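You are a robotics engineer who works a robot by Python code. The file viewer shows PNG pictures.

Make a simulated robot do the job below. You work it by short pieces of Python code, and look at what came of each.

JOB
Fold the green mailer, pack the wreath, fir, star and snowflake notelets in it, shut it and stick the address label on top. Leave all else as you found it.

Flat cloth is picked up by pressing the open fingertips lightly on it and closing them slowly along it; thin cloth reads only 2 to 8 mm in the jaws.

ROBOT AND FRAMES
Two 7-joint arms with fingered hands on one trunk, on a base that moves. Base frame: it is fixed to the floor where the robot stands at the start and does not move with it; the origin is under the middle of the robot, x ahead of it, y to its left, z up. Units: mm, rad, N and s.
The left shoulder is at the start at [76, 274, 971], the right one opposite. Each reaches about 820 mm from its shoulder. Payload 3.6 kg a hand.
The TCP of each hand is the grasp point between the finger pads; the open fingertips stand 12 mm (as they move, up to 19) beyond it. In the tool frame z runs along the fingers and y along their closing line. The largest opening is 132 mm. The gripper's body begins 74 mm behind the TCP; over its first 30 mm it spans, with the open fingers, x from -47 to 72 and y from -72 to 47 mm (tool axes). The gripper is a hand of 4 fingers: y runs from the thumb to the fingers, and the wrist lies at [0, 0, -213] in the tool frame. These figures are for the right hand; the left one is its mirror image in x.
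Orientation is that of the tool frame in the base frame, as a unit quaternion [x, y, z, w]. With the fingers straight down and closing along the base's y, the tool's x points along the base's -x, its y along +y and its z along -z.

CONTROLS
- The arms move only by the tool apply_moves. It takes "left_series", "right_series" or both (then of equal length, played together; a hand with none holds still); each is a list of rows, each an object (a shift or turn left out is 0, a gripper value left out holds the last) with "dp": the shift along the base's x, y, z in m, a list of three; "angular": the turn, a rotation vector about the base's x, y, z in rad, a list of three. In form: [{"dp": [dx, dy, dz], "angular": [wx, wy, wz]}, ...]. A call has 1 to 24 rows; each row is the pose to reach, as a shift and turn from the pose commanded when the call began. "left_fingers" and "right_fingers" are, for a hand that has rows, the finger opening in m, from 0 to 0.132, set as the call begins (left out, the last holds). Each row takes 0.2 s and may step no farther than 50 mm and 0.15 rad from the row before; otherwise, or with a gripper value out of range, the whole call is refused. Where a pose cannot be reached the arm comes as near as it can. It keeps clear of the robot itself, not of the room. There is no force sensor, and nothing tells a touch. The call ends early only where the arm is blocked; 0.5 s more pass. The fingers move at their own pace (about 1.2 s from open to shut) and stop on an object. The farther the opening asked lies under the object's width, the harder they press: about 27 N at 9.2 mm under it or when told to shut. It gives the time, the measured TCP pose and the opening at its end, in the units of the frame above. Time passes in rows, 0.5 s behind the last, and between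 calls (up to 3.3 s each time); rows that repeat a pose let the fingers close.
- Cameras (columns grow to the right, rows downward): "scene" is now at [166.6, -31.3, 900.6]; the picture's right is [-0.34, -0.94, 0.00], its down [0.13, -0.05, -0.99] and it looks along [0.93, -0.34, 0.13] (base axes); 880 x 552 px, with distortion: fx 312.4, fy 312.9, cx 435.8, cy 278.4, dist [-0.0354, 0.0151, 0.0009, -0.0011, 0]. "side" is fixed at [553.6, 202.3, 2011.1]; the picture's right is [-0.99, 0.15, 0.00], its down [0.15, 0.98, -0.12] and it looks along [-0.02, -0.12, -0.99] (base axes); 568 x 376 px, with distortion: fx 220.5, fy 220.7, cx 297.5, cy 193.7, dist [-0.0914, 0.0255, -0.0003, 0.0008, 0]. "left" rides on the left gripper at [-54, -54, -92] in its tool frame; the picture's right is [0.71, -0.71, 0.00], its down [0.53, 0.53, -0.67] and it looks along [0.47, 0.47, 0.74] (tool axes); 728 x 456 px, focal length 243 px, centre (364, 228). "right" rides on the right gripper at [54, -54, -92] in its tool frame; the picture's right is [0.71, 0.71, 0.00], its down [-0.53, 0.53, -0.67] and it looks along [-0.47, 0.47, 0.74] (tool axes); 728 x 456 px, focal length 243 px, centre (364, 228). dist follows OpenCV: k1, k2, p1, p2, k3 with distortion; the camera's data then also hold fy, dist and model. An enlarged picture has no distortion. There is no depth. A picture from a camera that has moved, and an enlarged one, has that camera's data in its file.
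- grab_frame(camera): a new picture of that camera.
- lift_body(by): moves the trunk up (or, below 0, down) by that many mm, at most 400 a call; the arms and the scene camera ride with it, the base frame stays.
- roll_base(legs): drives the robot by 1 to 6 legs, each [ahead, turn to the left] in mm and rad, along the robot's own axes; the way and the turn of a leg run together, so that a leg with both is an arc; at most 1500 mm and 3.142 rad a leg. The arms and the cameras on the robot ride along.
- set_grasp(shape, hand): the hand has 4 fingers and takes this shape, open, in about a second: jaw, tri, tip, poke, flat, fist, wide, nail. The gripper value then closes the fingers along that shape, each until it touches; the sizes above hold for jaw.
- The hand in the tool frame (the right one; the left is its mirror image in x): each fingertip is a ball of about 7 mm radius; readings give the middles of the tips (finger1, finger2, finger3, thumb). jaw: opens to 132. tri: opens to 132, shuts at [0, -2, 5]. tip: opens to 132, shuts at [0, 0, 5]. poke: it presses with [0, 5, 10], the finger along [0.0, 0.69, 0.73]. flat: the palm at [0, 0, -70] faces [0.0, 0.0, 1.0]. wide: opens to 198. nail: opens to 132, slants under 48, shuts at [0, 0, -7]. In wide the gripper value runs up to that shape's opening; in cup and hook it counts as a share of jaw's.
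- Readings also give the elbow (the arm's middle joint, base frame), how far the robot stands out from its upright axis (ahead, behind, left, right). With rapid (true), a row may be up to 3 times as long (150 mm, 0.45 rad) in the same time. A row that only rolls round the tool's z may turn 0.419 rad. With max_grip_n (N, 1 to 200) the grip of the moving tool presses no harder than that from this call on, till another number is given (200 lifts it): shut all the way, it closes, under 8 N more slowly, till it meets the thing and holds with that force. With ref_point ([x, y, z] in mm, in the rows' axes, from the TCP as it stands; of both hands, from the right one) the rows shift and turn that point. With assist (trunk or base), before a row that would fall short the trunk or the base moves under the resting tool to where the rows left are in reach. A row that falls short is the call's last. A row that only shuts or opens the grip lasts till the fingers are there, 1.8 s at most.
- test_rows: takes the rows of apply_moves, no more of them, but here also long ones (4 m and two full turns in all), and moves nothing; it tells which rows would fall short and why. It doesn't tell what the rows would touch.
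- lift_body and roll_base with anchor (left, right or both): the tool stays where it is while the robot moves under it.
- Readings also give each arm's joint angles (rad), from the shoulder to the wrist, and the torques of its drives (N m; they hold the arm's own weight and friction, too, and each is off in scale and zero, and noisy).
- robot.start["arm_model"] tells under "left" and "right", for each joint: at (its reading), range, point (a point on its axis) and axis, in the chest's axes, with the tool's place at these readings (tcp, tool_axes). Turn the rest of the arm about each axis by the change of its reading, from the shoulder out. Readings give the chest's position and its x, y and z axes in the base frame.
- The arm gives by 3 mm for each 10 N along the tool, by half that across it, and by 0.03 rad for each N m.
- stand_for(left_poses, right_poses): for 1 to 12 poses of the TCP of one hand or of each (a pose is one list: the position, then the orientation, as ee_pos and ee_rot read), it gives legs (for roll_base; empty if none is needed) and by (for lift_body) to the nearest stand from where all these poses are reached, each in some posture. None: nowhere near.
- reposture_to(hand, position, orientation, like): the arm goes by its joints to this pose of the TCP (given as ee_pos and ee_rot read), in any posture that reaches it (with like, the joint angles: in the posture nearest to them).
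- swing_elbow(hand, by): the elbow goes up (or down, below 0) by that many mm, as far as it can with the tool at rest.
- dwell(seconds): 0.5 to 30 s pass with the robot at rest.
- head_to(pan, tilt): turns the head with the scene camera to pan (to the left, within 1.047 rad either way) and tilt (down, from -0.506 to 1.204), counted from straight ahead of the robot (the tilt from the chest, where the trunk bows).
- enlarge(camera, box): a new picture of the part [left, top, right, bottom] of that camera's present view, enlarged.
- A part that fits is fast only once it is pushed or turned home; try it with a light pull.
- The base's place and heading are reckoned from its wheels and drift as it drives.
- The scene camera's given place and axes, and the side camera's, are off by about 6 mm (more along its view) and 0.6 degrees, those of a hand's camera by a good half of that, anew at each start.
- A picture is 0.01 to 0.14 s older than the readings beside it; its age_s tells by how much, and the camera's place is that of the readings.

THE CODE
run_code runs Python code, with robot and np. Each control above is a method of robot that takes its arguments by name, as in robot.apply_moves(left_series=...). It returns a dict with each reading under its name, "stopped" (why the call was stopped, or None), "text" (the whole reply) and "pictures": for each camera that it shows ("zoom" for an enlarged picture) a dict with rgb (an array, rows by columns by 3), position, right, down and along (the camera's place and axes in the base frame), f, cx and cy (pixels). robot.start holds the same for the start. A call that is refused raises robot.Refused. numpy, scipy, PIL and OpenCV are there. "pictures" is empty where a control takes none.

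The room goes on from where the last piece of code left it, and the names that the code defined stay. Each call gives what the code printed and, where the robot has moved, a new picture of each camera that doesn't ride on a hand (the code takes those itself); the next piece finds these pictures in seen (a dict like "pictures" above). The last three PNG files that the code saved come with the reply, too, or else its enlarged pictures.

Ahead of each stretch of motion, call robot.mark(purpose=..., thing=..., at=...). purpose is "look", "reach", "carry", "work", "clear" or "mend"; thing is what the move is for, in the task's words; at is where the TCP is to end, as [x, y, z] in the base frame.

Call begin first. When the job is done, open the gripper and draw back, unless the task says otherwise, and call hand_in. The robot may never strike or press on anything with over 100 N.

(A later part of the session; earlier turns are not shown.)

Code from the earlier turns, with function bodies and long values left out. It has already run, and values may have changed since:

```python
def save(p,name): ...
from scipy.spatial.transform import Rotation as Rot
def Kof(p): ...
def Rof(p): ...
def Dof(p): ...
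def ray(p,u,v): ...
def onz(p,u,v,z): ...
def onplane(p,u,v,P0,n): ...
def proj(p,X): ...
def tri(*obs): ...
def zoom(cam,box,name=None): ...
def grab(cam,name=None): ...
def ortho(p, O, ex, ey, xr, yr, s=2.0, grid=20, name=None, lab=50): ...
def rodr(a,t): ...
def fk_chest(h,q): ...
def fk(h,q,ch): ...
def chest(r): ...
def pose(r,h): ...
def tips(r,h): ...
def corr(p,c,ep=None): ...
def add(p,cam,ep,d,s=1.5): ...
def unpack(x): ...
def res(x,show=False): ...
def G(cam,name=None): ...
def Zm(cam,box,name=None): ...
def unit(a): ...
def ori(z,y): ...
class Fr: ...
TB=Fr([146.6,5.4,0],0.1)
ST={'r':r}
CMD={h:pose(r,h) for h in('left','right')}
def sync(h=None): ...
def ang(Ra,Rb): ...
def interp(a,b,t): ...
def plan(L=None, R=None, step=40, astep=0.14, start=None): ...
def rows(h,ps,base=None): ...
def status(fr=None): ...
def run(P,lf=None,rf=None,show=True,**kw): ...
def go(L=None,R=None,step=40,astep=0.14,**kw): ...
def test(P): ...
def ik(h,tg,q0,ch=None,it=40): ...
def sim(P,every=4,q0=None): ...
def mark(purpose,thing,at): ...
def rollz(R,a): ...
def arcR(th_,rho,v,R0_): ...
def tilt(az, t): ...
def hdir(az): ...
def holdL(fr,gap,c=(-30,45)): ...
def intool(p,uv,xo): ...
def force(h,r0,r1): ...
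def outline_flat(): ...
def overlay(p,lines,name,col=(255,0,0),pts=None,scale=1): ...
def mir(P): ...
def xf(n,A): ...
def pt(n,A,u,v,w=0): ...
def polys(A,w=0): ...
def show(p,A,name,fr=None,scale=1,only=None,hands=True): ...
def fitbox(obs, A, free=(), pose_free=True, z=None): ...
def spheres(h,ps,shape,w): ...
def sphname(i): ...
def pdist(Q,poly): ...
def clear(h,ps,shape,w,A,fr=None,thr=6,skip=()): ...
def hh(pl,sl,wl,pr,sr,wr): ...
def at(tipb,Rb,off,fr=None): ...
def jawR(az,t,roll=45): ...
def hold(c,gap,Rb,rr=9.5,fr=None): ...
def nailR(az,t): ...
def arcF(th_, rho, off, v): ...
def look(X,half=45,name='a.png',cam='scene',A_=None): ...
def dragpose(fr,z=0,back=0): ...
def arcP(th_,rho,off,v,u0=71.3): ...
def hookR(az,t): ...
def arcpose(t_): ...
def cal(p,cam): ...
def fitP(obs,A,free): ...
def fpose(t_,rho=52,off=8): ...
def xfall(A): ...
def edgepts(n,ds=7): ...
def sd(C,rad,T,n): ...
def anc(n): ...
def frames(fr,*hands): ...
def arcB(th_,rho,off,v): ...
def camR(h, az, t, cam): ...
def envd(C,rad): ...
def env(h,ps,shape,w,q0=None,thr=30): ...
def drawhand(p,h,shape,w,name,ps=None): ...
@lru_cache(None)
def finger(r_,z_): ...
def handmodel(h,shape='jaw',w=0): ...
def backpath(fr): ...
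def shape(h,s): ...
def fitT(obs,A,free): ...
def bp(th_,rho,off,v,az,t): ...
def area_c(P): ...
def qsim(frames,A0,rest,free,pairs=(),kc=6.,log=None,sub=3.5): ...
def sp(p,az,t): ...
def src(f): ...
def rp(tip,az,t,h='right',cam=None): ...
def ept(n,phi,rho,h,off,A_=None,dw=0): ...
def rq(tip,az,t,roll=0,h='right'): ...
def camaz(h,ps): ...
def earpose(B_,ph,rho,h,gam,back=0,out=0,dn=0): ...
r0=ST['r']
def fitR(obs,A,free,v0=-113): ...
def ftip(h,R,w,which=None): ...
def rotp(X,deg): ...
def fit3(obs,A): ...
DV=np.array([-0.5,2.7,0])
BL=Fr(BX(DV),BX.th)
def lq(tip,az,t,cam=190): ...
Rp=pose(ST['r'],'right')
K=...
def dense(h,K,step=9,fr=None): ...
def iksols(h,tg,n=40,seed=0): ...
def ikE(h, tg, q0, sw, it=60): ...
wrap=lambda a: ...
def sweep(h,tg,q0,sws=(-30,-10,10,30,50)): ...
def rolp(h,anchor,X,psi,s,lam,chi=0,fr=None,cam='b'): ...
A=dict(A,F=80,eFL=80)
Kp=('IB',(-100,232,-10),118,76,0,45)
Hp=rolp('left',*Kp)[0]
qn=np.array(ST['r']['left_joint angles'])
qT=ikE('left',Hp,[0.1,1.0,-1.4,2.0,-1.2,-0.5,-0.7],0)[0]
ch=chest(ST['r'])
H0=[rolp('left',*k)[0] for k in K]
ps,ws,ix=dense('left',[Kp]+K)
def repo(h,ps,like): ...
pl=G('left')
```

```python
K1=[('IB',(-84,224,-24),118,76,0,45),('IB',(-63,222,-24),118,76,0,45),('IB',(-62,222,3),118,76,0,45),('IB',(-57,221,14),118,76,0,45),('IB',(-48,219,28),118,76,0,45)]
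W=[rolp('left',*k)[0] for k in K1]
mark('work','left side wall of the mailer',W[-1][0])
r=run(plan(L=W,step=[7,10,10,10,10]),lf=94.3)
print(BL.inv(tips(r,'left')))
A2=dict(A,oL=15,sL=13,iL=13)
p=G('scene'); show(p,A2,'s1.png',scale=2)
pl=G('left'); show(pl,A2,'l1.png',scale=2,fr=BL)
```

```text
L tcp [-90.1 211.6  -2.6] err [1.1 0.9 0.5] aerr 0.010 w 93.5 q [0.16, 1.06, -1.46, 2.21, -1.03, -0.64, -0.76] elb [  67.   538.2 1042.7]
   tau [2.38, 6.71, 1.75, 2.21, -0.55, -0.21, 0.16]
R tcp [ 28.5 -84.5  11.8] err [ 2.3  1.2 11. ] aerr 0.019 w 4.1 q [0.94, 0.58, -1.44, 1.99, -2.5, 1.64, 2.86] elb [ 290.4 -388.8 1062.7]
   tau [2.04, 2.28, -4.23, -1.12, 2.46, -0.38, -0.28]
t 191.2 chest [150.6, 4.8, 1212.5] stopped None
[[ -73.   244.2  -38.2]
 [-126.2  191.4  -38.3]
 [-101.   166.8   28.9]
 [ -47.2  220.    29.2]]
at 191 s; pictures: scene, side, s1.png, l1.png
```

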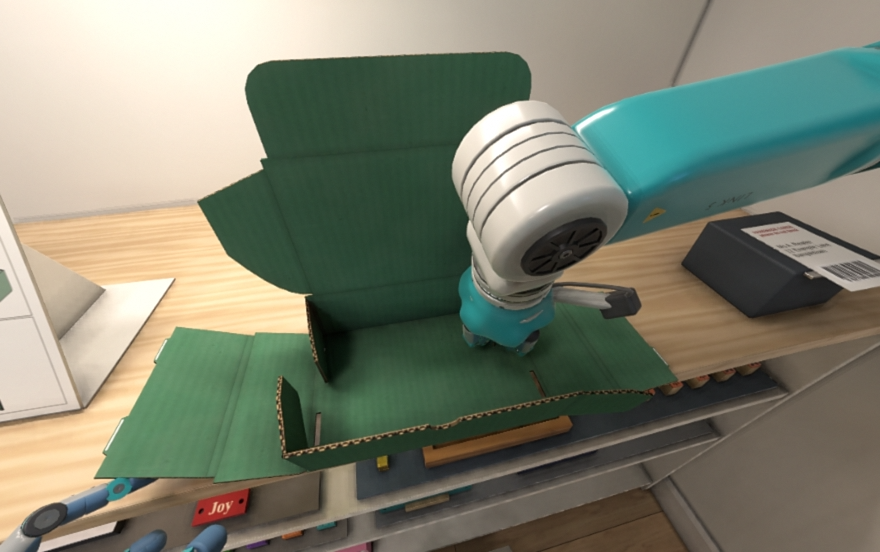

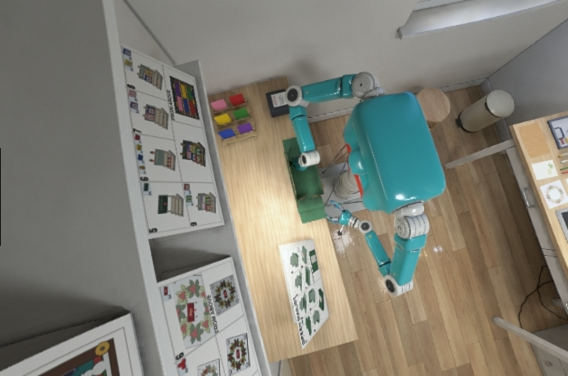

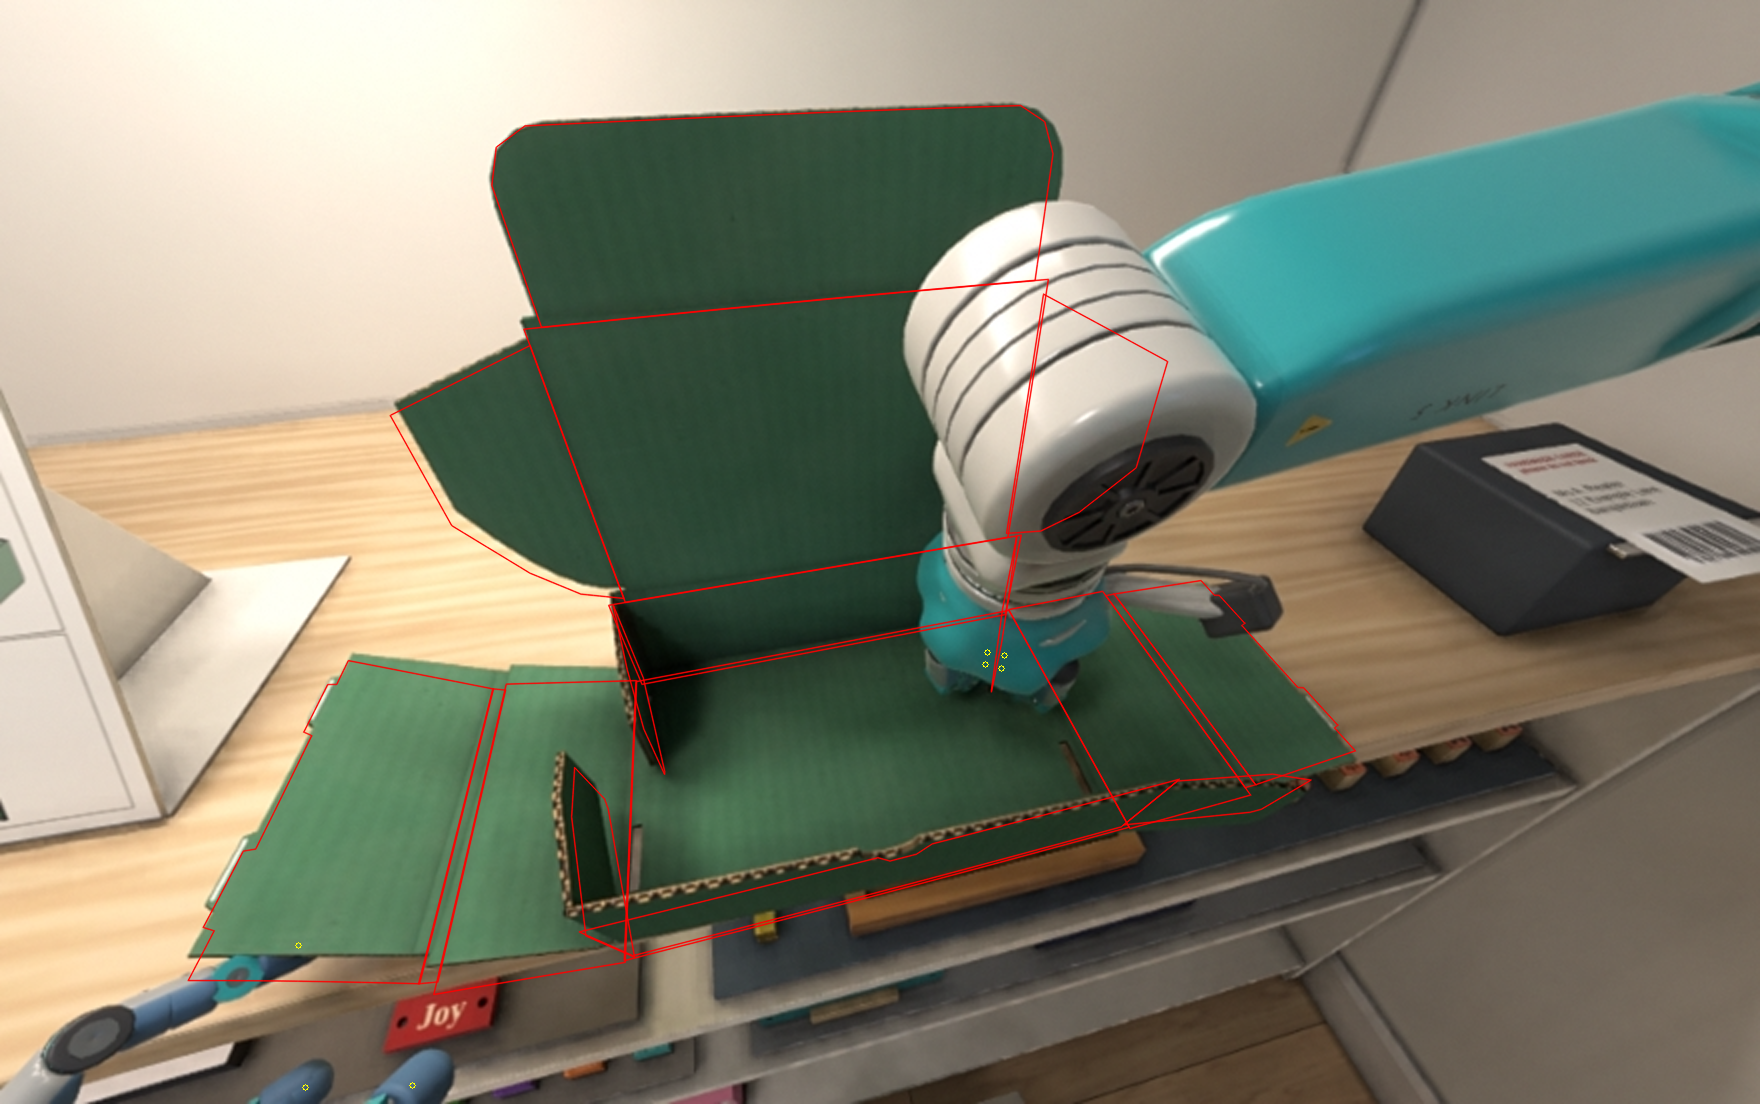

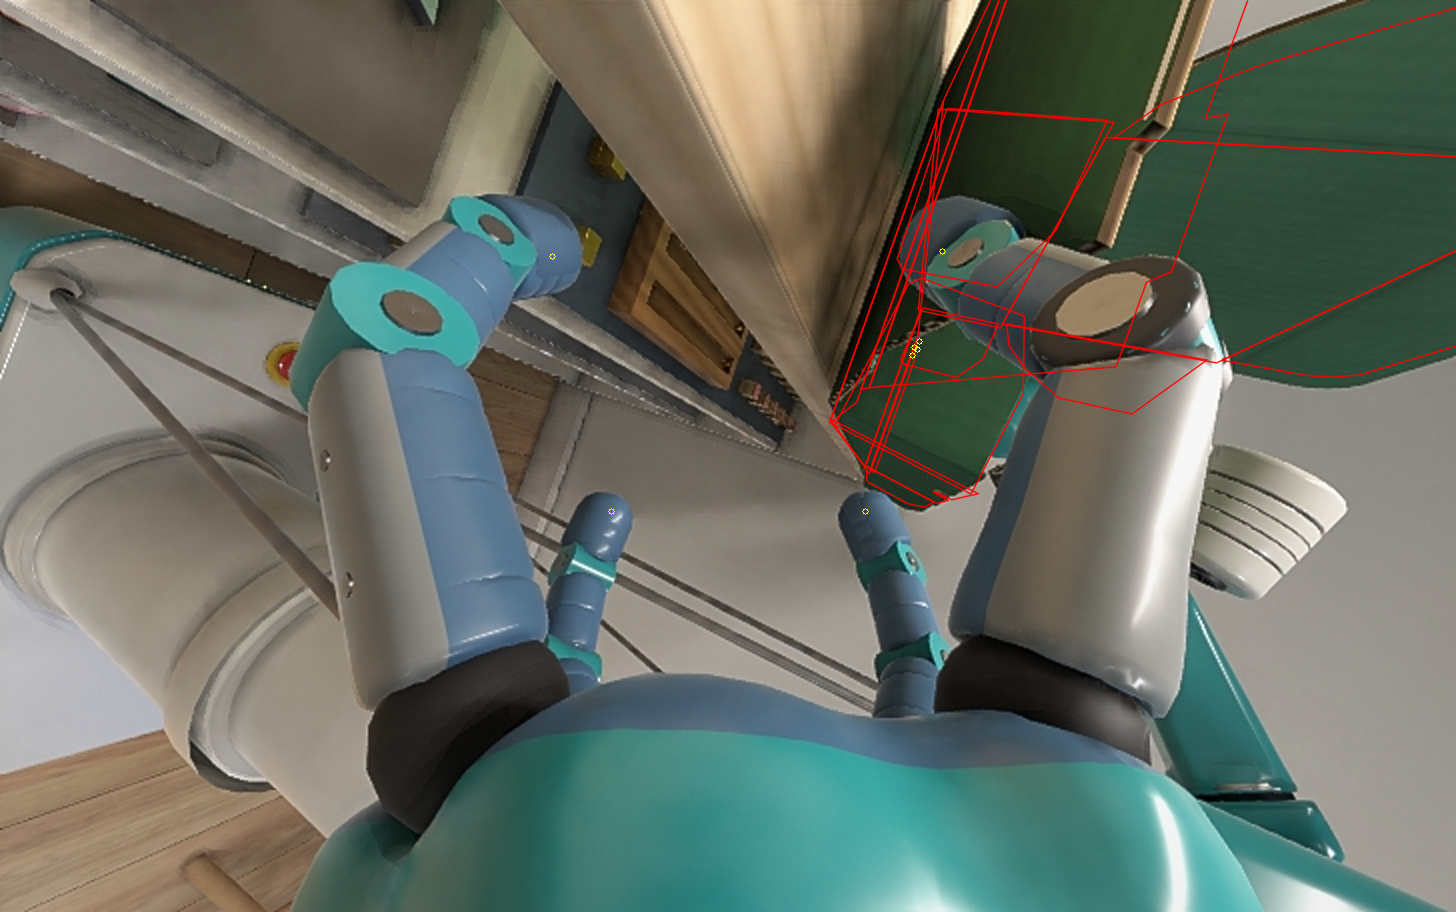

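```python
Z1=Zm('scene',[85,320,345,495],'z1.png')
Z2=Zm('scene',[520,320,700,433],'z2.png')
Z3=Zm('scene',[180,150,440,400],'z3.png')
```

```text
at 191 s; pictures: z1.png, z2.png, z3.png
```

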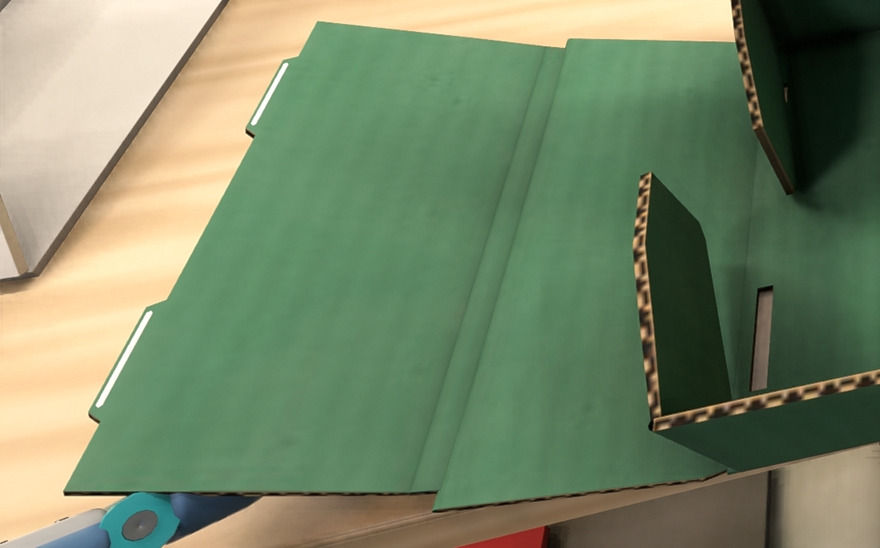

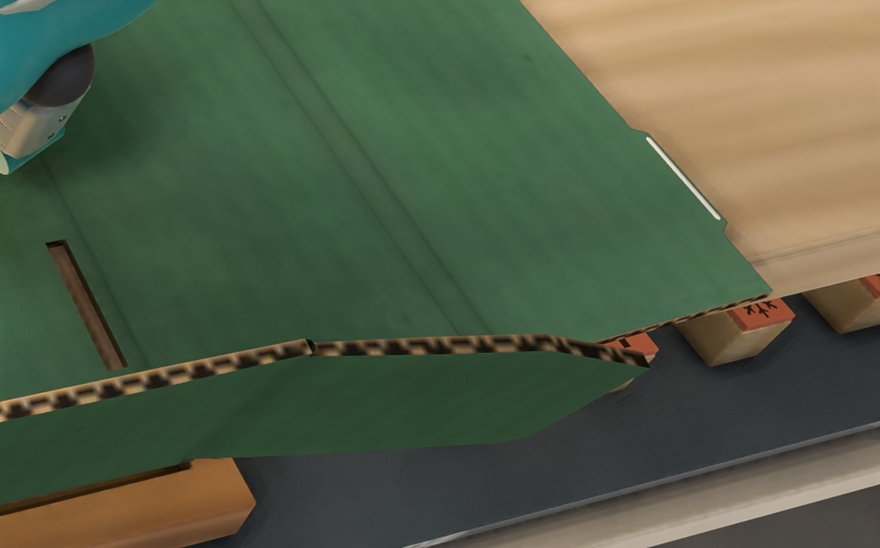

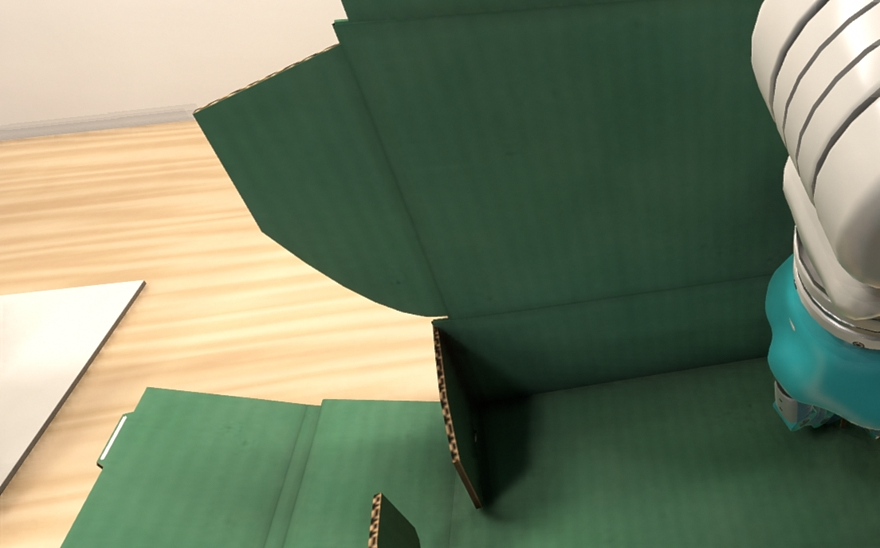

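```python
obs=[(Z1,(765,288),'base',(-24.3,106.5,0)),(Z1,(64,491),'iL',(-65,247.4,0)),(Z1,(318,22),'iL',(65,247.4,0)),(Z1,(434,509),'oL',(-72,178.7,0)),(Z1,(568,39),'oL',(72,178.7,0)),(Z1,(655,418),'F',(-136,110,0)),(Z1,(651,174),'eFL',(-117.9,176.7,0)),(Z1,(794,192),'eBL',(78,176.7,0)),
(Z2,(56,242),'base',(-24.3,-106.5,0)),(Z2,(771,294),'iR',(-65,-247.4,0)),(Z2,(727,221),'iR',(-50,-250.4,0)),(Z2,(647,132),'iR',(-25,-250.4,0)),(Z2,(306,339),'F',(-136,-110,0)),
(Z3,(334,22),'lid',(273,102,0)),(Z3,(194,113),'dL',(248,157,0)),(Z3,(433,321),'B',(136.3,110,0))]
BXn,An=fitbox(obs,A2,free=('B','lid','dL','eBL','F','eFL','oL','iL'))
BX,A=BXn,An; BL=Fr(BX(DV),BX.th)
print(TB.inv(BX.O),np.degrees(BX.th-TB.th))
print(BL.inv(tips(r,'left')),clear('left',pose(r,'left'),'jaw',94,A,fr=BL,thr=8,skip=('table',)))
print('table edge u at v=230,180:',[277-TB.inv(BL(np.array([0,v,0.])))[0] for v in (230,180)])
print(force('right',r0,r))
```

```text
res [-0.2  1.2  0.1 -0.6 -0.7  0.4 -0.3 -0.5 -0.5  0.7 -0.9  0.3  0.   0.1 -0.2 -0.6  0.4  1.  -1.2 -0.8 -0.7  1.2 -1.2  0.2  0.1 -0.6  3.   1.8  1.4  0.9 -0.5
  0.5] shift [4. 2. 0.] dth -1.98 deg {'B': 90.7, 'lid': -1.6, 'dL': 2.7, 'eBL': 98.6, 'F': 80.2, 'eFL': 77.9, 'oL': 16.6, 'iL': -0.3}
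[340.4 -49.9 802.8] -0.500130406906536
[[ -85.5  239.3  -38.2]
 [-136.8  184.7  -38.3]
 [-110.8  161.    28.9]
 [ -58.9  216.    29.2]] ['iL:th8 -4']
table edge u at v=230,180: [np.float64(-64.94312495905899), np.float64(-64.50668438698034)]
[ 5.7 -0.2 31.8]
at 191 s; pictures: none, as the robot has not moved
```

```python
A=dict(A,sL=6.5,iL=6.5)
K=[('IB',(-59,215.5,29),118,76,0,47),('IB',(-57,210,46),118,76,0,47),('IB',(-55,201,64),118,76,0,45),('IB',(-51,184,86),116,76,3,38),('IB',(-42,164,98),114,76,8,26),
('IB',(-35,144,103),114,76,13,13),('OB',(-32,152,36),114,76,17,3),('OB',(-31,136,41),115,76,20,0),('OB',(-31,122.5,44),120,76,22,0)]
ps,ws,ix=dense('left',K)
env('left',ps,'jaw',ws,thr=40)
hist,rest=qsim(frames(BL,('left',ps,'jaw',ws)),A,dict(A,oL=0,sL=0,iL=0),['oL','sL','iL'],log=1)
for w,h_ in list(zip(ps,hist))[::3]:
    T=BL.inv(w[0]+w[1]@np.array([0,-53.7,5.2])); Ri,ti=xf('iL',h_); print(np.round((T-ti)@Ri-[0,184.7,0]),end=' ')
```

```text
left ik err 0.2 joint margins [1.33, 1.32, 0.81, 0.15, 1.89, 1.33, 1.84] {'table': '7@5 f111'}
0 {'oL': 7, 'sL': 0, 'iL': 0} []
1 {'oL': 0, 'sL': 0, 'iL': 0} []
2 {'oL': 0, 'sL': 0, 'iL': 0} []
3 {'oL': 0, 'sL': 0, 'iL': 0} []
4 {'oL': 0, 'sL': 0, 'iL': 0} []
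5 {'oL': 0, 'sL': 0, 'iL': 0} []
6 {'oL': 0, 'sL': 0, 'iL': 0} []
7 {'oL': 0, 'sL': 0, 'iL': 0} []
8 {'oL': 0, 'sL': 0, 'iL': 0} []
9 {'oL': 0, 'sL': 0, 'iL': 0} []
10 {'oL': 0, 'sL': 0, 'iL': 0} []
11 {'oL': 0, 'sL': 0, 'iL': 0} []
12 {'oL': 0, 'sL': 0, 'iL': 0} []
13 {'oL': 0, 'sL': 0, 'iL': 0} []
14 {'oL': 0, 'sL': 0, 'iL': 0} []
15 {'oL': 0, 'sL': 0, 'iL': 0} []
16 {'oL': 0, 'sL': 0, 'iL': 0} []
17 {'oL': 0, 'sL': 0, 'iL': 0} []
18 {'oL': 0, 'sL': 0, 'iL': 0} ['eFL:f111 0.4']
19 {'oL': 0, 'sL': 0, 'iL': 0} ['eFL:f111 40.5']
[-58.  32.  25.] [-56.  19.  58.] [-52.   5.  79.] [-45. -14.  94.] [-35. -41. 103.] [-30. -64. 106.] [-31. -91. 110.]
at 191 s; pictures: none, as the robot has not moved
```

```python
hist,rest=qsim(frames(BL,('left',ps,'jaw',ws)),dict(A,oL=24,sL=12,iL=12),dict(A,oL=0,sL=0,iL=0),['oL','sL','iL'],log=1)
for w,h_ in list(zip(ps,hist))[::2]:
    T=BL.inv(w[0]+w[1]@np.array([0,-53.7,5.2])); Ri,ti=xf('iL',h_); print(np.round((T-ti)@Ri-[0,184.7,0]),end=' ')
```

```text
0 {'oL': 21, 'sL': 9, 'iL': 9} []
1 {'oL': 23, 'sL': 11, 'iL': 11} ['iL:th10 0.8']
2 {'oL': 25, 'sL': 13, 'iL': 13} ['iL:th10 1.8']
3 {'oL': 27, 'sL': 15, 'iL': 15} ['iL:th11 1.6']
4 {'oL': 29, 'sL': 17, 'iL': 16} ['iL:th11 1.8']
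5 {'oL': 31, 'sL': 19, 'iL': 19} ['iL:th11 1.6']
6 {'oL': 34, 'sL': 21, 'iL': 20} ['iL:th11 1.6']
7 {'oL': 39, 'sL': 21, 'iL': 19} ['iL:th11 1.5']
8 {'oL': 41, 'sL': 23, 'iL': 21} ['iL:th11 1.6']
9 {'oL': 43, 'sL': 25, 'iL': 23} ['iL:th11 1.7']
10 {'oL': 45, 'sL': 27, 'iL': 24} ['iL:th11 1.8']
11 {'oL': 48, 'sL': 31, 'iL': 28} ['iL:th11 2.0']
12 {'oL': 48, 'sL': 35, 'iL': 32} ['iL:th11 2.2']
13 {'oL': 47, 'sL': 39, 'iL': 36} ['iL:th11 2.2']
14 {'oL': 47, 'sL': 42, 'iL': 39} ['iL:th11 2.3']
15 {'oL': 53, 'sL': 40, 'iL': 37} ['oL:f111 0.5', 'iL:th11 2.3']
16 {'oL': 62, 'sL': 37, 'iL': 34} ['oL:f111 1.1', 'iL:th11 2.2']
17 {'oL': 72, 'sL': 32, 'iL': 29} ['oL:f111 1.8', 'iL:th11 1.9']
18 {'oL': 80, 'sL': 28, 'iL': 26} ['eFL:f111 0.4', 'oL:f111 1.9', 'iL:th11 1.8']
19 {'oL': 89, 'sL': 24, 'iL': 22} ['eFL:f111 40.5', 'oL:f111 2.2', 'iL:th11 1.5']
[-58.  33. -13.] [-56.  36. -11.] [-55.  39. -10.] [-52.  42. -10.] [-48.  44. -10.] [-42.  46. -10.] [-35.  50. -10.] [-32.  59. -10.] [-31.  53. -10.] [-31.  49. -10.]
at 191 s; pictures: none, as the robot has not moved
```

```python
K=[('IB',(-59,215.5,29),118,76,0,47),('IB',(-57,209,46),118,76,0,47),('IB',(-55,199,64),118,76,0,45),('IB',(-51,183,84),116,76,3,38),('IB',(-42,164,94),113,76,8,26),
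('IB',(-35,144,98),111,76,13,13),('OB',(-32,150,31),111,76,17,3),('OB',(-31,135,38),113,76,20,0),('OB',(-31,122.5,43),120,76,22,0)]
ps,ws,ix=dense('left',K)
env('left',ps,'jaw',ws,thr=40)
hist,rest=qsim(frames(BL,('left',ps,'jaw',ws)),dict(A,oL=24,sL=12,iL=12),dict(A,oL=0,sL=0,iL=0),['oL','sL','iL'],log=3)
for w,h_ in list(zip(ps,hist))[::2]:
    T=BL.inv(w[0]+w[1]@np.array([0,-53.7,5.2])); Ri,ti=xf('iL',h_); print(np.round((T-ti)@Ri-[0,184.7,0]),end=' ')
H=[rolp('left',*k)[0] for k in K]
mark('work','left side wall of the mailer',H[3][0])
r=run(plan(L=H[1:4],step=10))
A2=dict(A,oL=42,sL=23,iL=21)
p=G('scene'); show(p,A2,'s1.png',scale=2)
pl=G('left'); show(pl,A2,'l1.png',scale=2,fr=BL)
```

```text
left ik err 0.1 joint margins [1.33, 1.31, 0.77, 0.15, 1.88, 1.33, 1.89] {'table': '6@6 f111'}
0 {'oL': 20, 'sL': 8, 'iL': 8} []
3 {'oL': 25, 'sL': 13, 'iL': 13} ['iL:th10 2.9']
6 {'oL': 35, 'sL': 16, 'iL': 14} ['iL:th11 1.4']
9 {'oL': 42, 'sL': 23, 'iL': 20} ['iL:th11 1.7']
12 {'oL': 50, 'sL': 30, 'iL': 26} ['iL:th11 2.2']
15 {'oL': 46, 'sL': 43, 'iL': 40} ['iL:th11 2.5']
18 {'oL': 72, 'sL': 32, 'iL': 29} ['oL:f111 1.7', 'iL:th11 2.0']
20 {'oL': 89, 'sL': 25, 'iL': 22} ['eFL:f111 40.2', 'oL:f111 2.1', 'iL:th11 1.6']
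[-58.  33. -13.] [-57.  34. -11.] [-56.  35. -10.] [-54.  37. -10.] [-51.  41. -10.] [-45.  40. -10.] [-38.  41. -10.] [-33.  48. -10.] [-31.  54. -10.] [-31.  48. -10.] [-31.  47. -10.] L tcp [-92.9 178.9  51.5] err [0.8 1.3 0.2] aerr 0.003 w 94.4 q [0.32, 1.09, -1.51, 2.36, -0.84, -0.65, -0.93] elb [ 104.1  540.1 1054.5]
   tau [3.21, 6.52, 1.07, 2.66, -0.5, 0.16, 0.09]
R tcp [ 27.3 -85.7  11.8] err [ 2.2  1.2 11. ] aerr 0.019 w 4.1 q [0.94, 0.58, -1.44, 2.0, -2.5, 1.64, 2.86] elb [ 289.5 -388.9 1062.7]
   tau [2.42, 2.66, -4.12, -0.87, 2.45, -0.47, -0.3]
t 193.7 chest [150.7, 5.3, 1211.6] stopped None
at 194 s; pictures: scene, side, s1.png, l1.png
```

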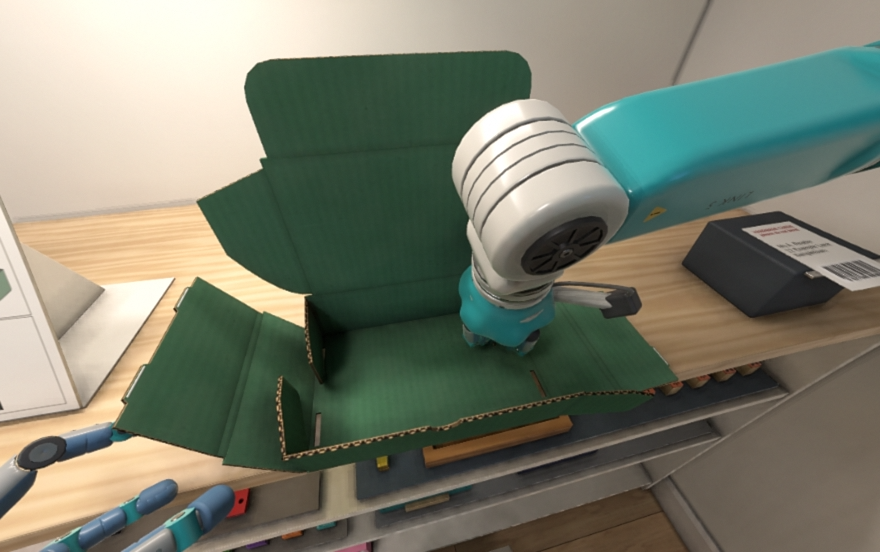

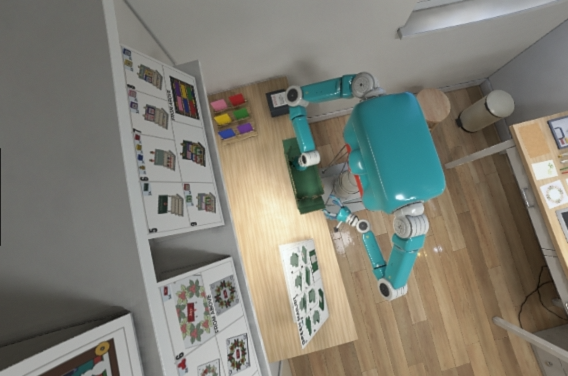

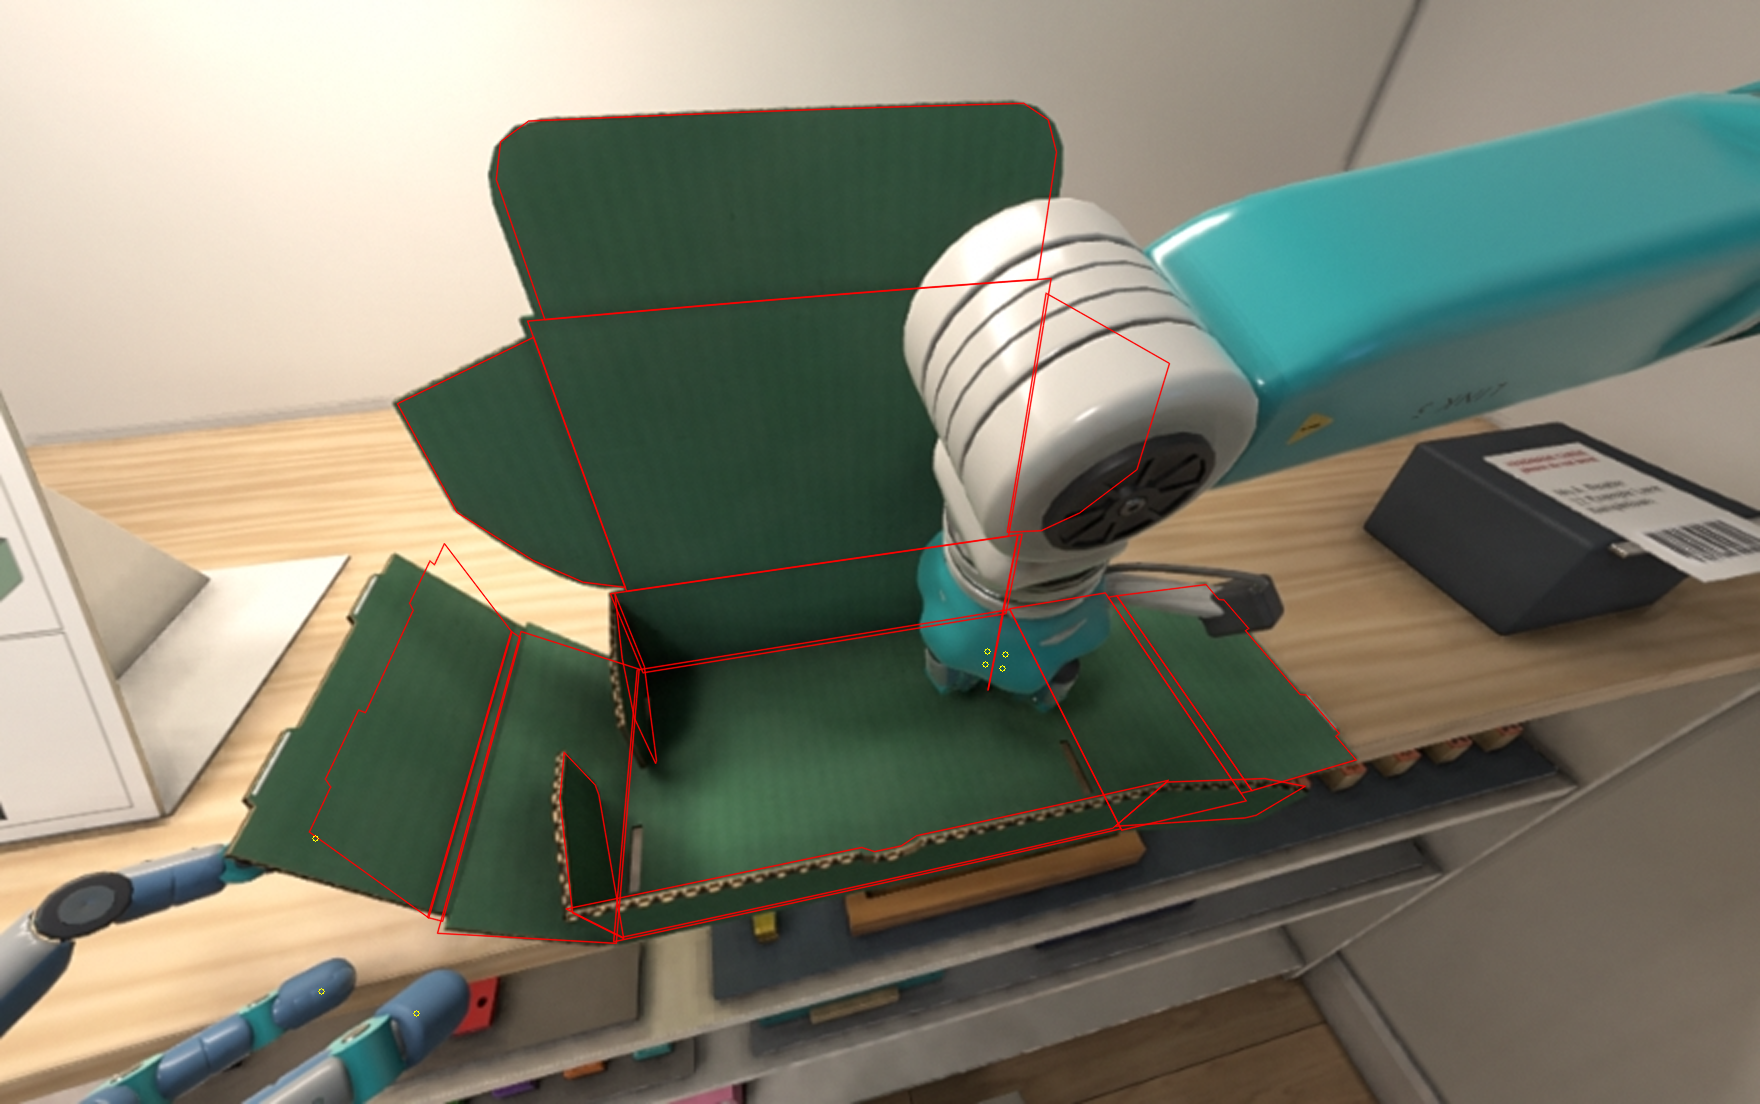

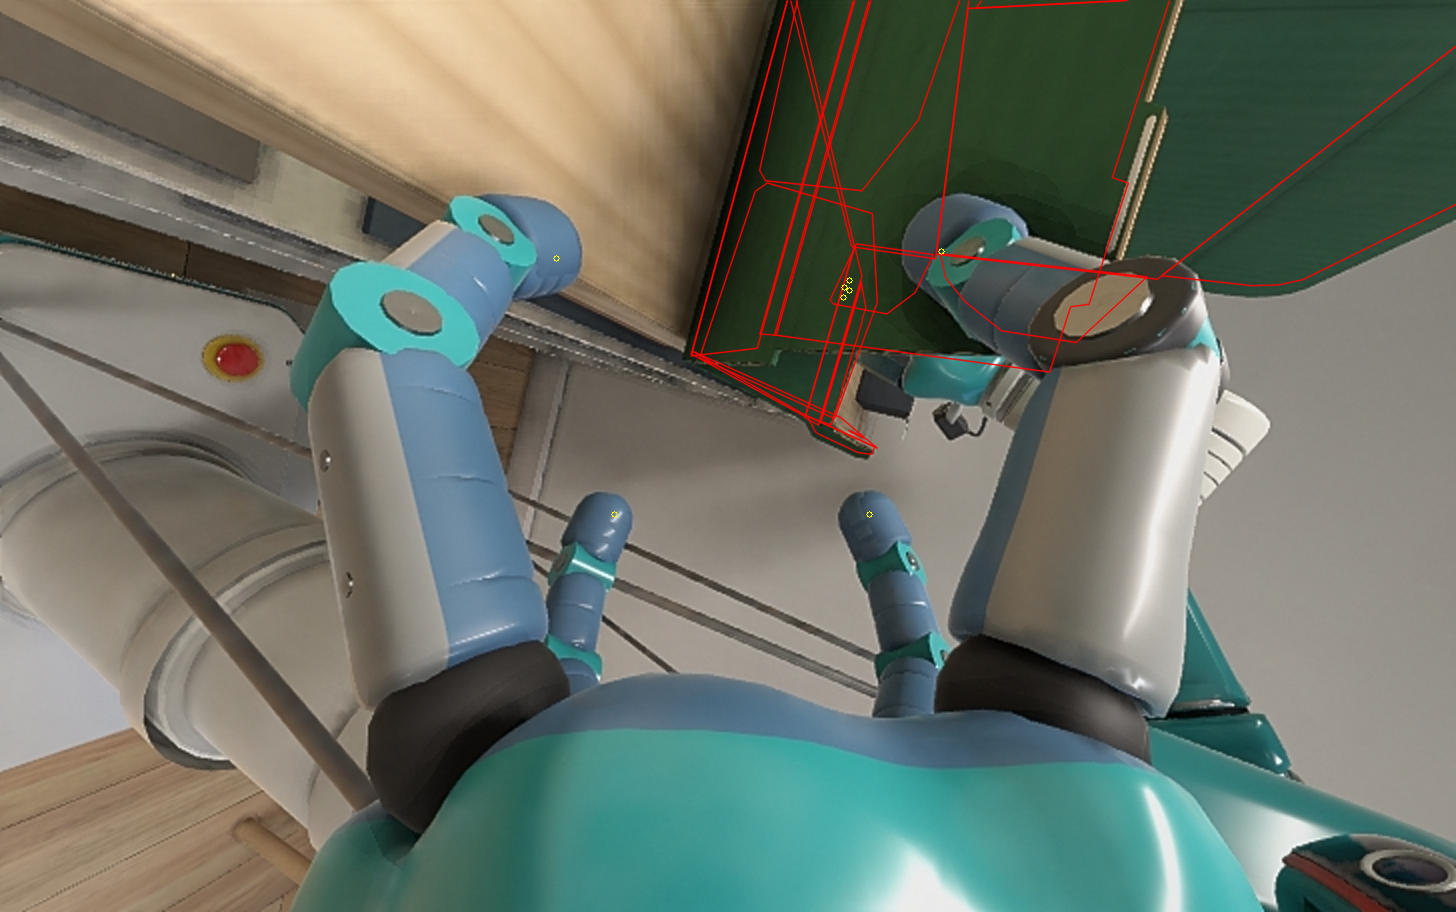

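```python
mark('work','left side wall of the mailer',H[-1][0])
r=run(plan(L=H[4:],step=9,astep=0.1))
A2=dict(A,oL=89,sL=25,iL=22,eFL=90,eBL=95)
p=G('scene'); show(p,A2,'s1.png',scale=2)
pl=G('left'); show(pl,A2,'l1.png',scale=2,fr=BL)
```

```text
L tcp [-68.   99.5  71.3] err [0.7 1.4 0.1] aerr 0.011 w 94.0 q [0.86, 0.91, -1.8, 2.3, -0.58, -0.61, -1.09] elb [ 238.3  482.2 1091.5]
   tau [6.75, 4.08, 2.07, 1.71, -0.34, 0.32, 0.08]
R tcp [ 27.3 -85.7  11.8] err [ 2.2  1.2 11. ] aerr 0.018 w 4.1 q [0.94, 0.58, -1.44, 1.99, -2.5, 1.64, 2.86] elb [ 289.5 -388.9 1062.7]
   tau [2.79, 2.65, -4.12, -0.8, 2.68, -0.56, -0.3]
t 196.6 chest [150.7, 5.4, 1212.0] stopped None
at 197 s; pictures: scene, side, s1.png, l1.png
```

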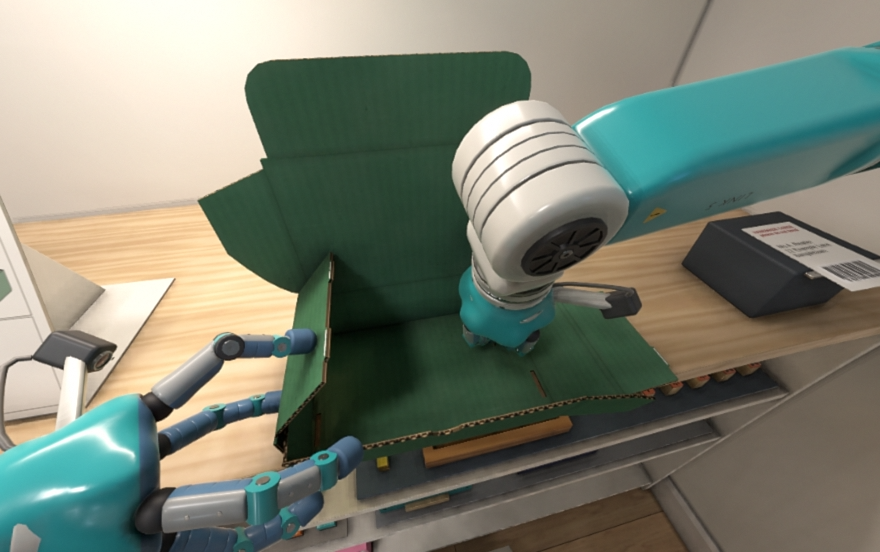

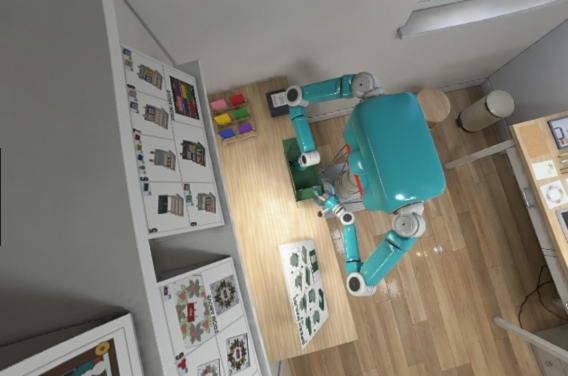

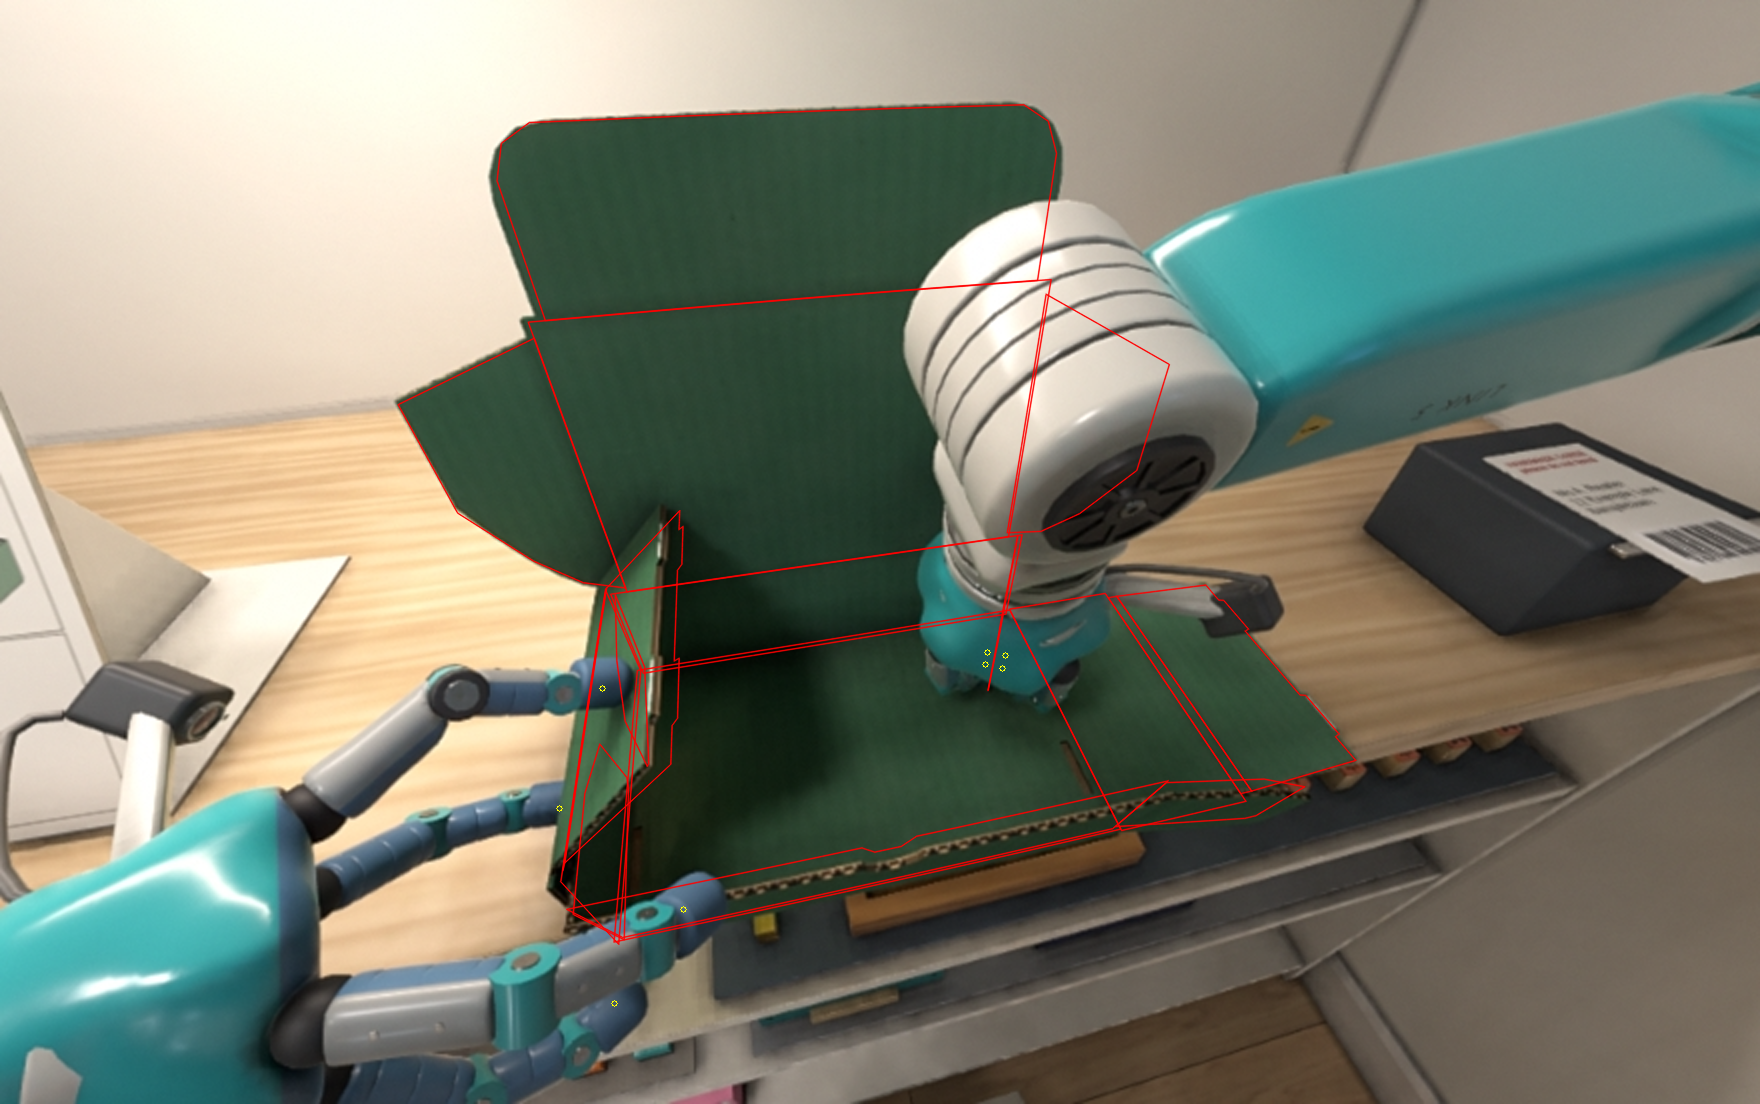

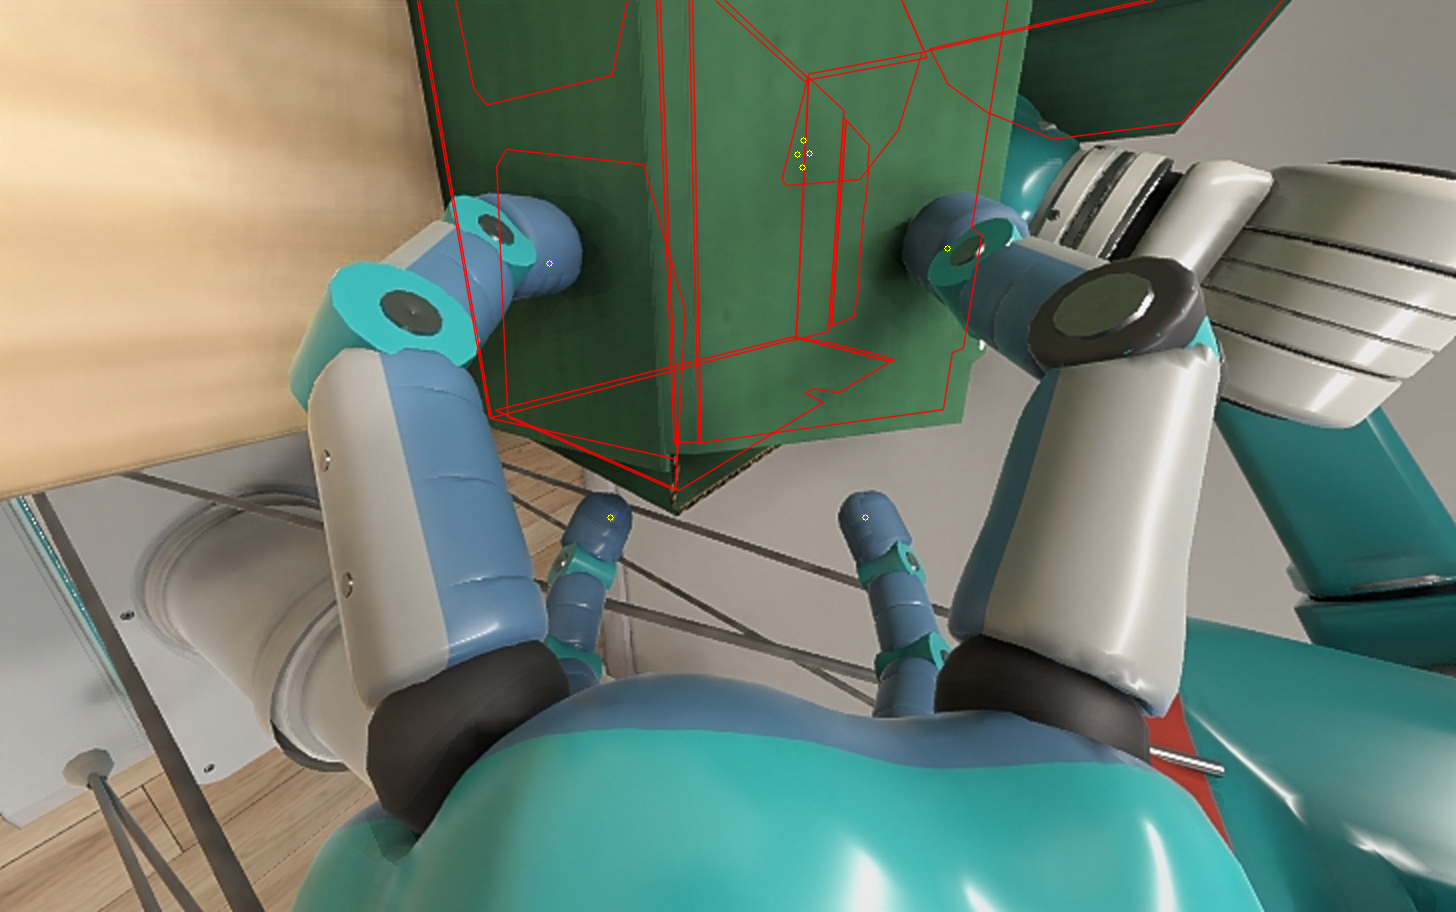

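```python
Z1=Zm('scene',[230,240,400,480],'z1.png')
Z2=Zm('scene',[255,400,375,476],'z2.png')
```

```text
at 197 s; pictures: z1.png, z2.png
```

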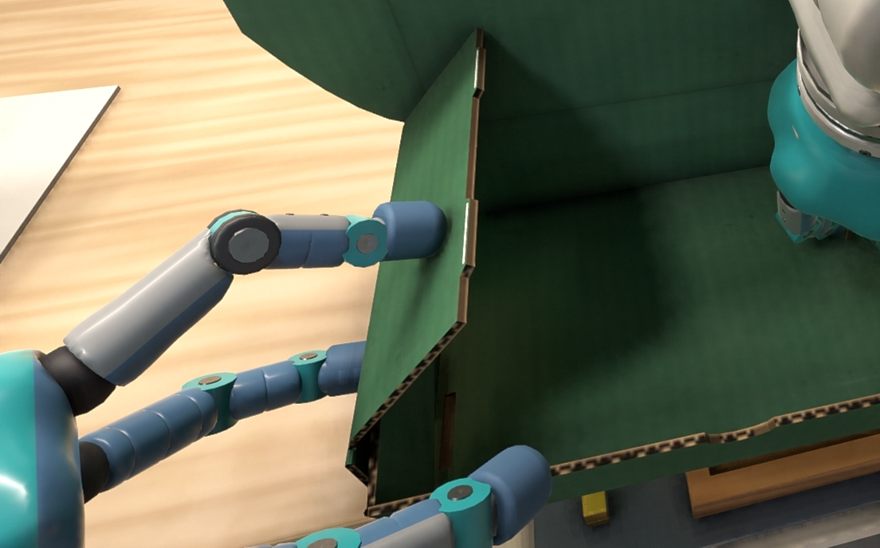

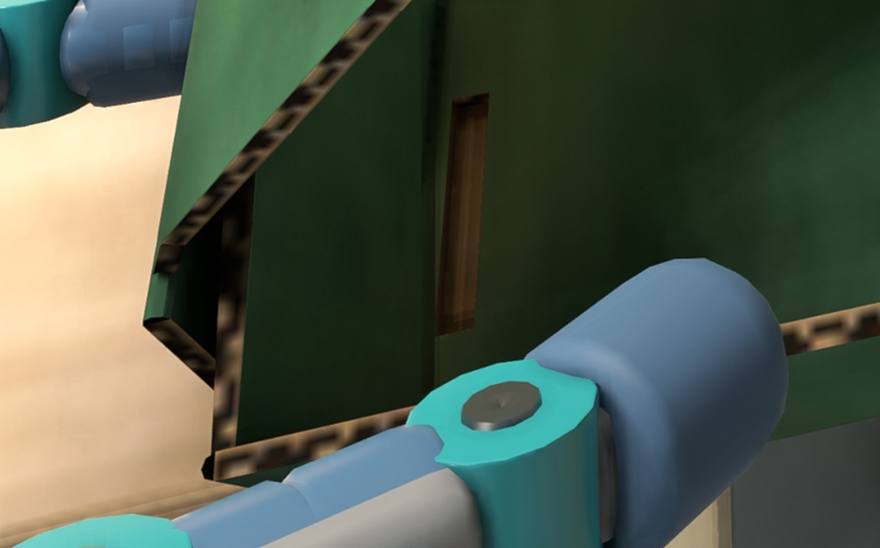

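```python
obs=[(Z2,(463,213),'base',(-37.8,106.5,0)),(Z2,(166,318),'oL',(-72,178.7,0)),(Z2,(143,322),'oL',(-72,178.7,-3)),(Z2,(216,452),'F',(-136,110,0)),(Z1,(467,322),'iL',(-65,247.4,0)),(Z1,(483,31),'iL',(65,247.4,0)),(Z1,(703,433),'F',(-136,10,0)),(Z1,(404,122),'oL',(72,178.7,-3)),(Z2,(182,246),'iL',(-68,184.7,0))]
_,An=fitbox(obs,A2,free=('F','oL','sL','iL'),pose_free=False)
fr_,An2=fitbox(obs,A2,free=('F','oL','sL','iL'))
A=An
T=BX.inv(tips(r,'left')); print(T)
for n,i in (('oL',0),('iL',3)):
    Ri,ti=xf(n,A); print(n,(T[i]-ti)@Ri)
```

```text
res [-0.5 -1.5  0.2 -3.2 -1.3 -2.7 -1.4 -0.3 -0.1 -1.1  0.7 -0.   1.8 -0.1 -1.3  1.9 -0.4 -2.3] shift [0. 0. 0.] dth 0.00 deg {'F': 75.8, 'oL': 87.1, 'sL': 25.9, 'iL': 19.8}
res [-0.5  0.2  1.  -1.2 -0.5 -0.7 -1.5 -0.4 -0.6  0.6  0.5  0.4  1.9 -0.  -0.5  2.7  0.2 -0.3] shift [-1.5 -0.1  0. ] dth -0.05 deg {'F': 77.0, 'oL': 87.6, 'sL': 24.1, 'iL': 20.3}
[[ -32.1  126.    43. ]
 [-101.7  102.1   29.2]
 [-101.5   64.9   95.3]
 [ -29.6   90.1  110.4]]
oL [-32.1 158.1 -12.2]
iL [-29.6 230.9 -11.7]
at 197 s; pictures: none, as the robot has not moved
```

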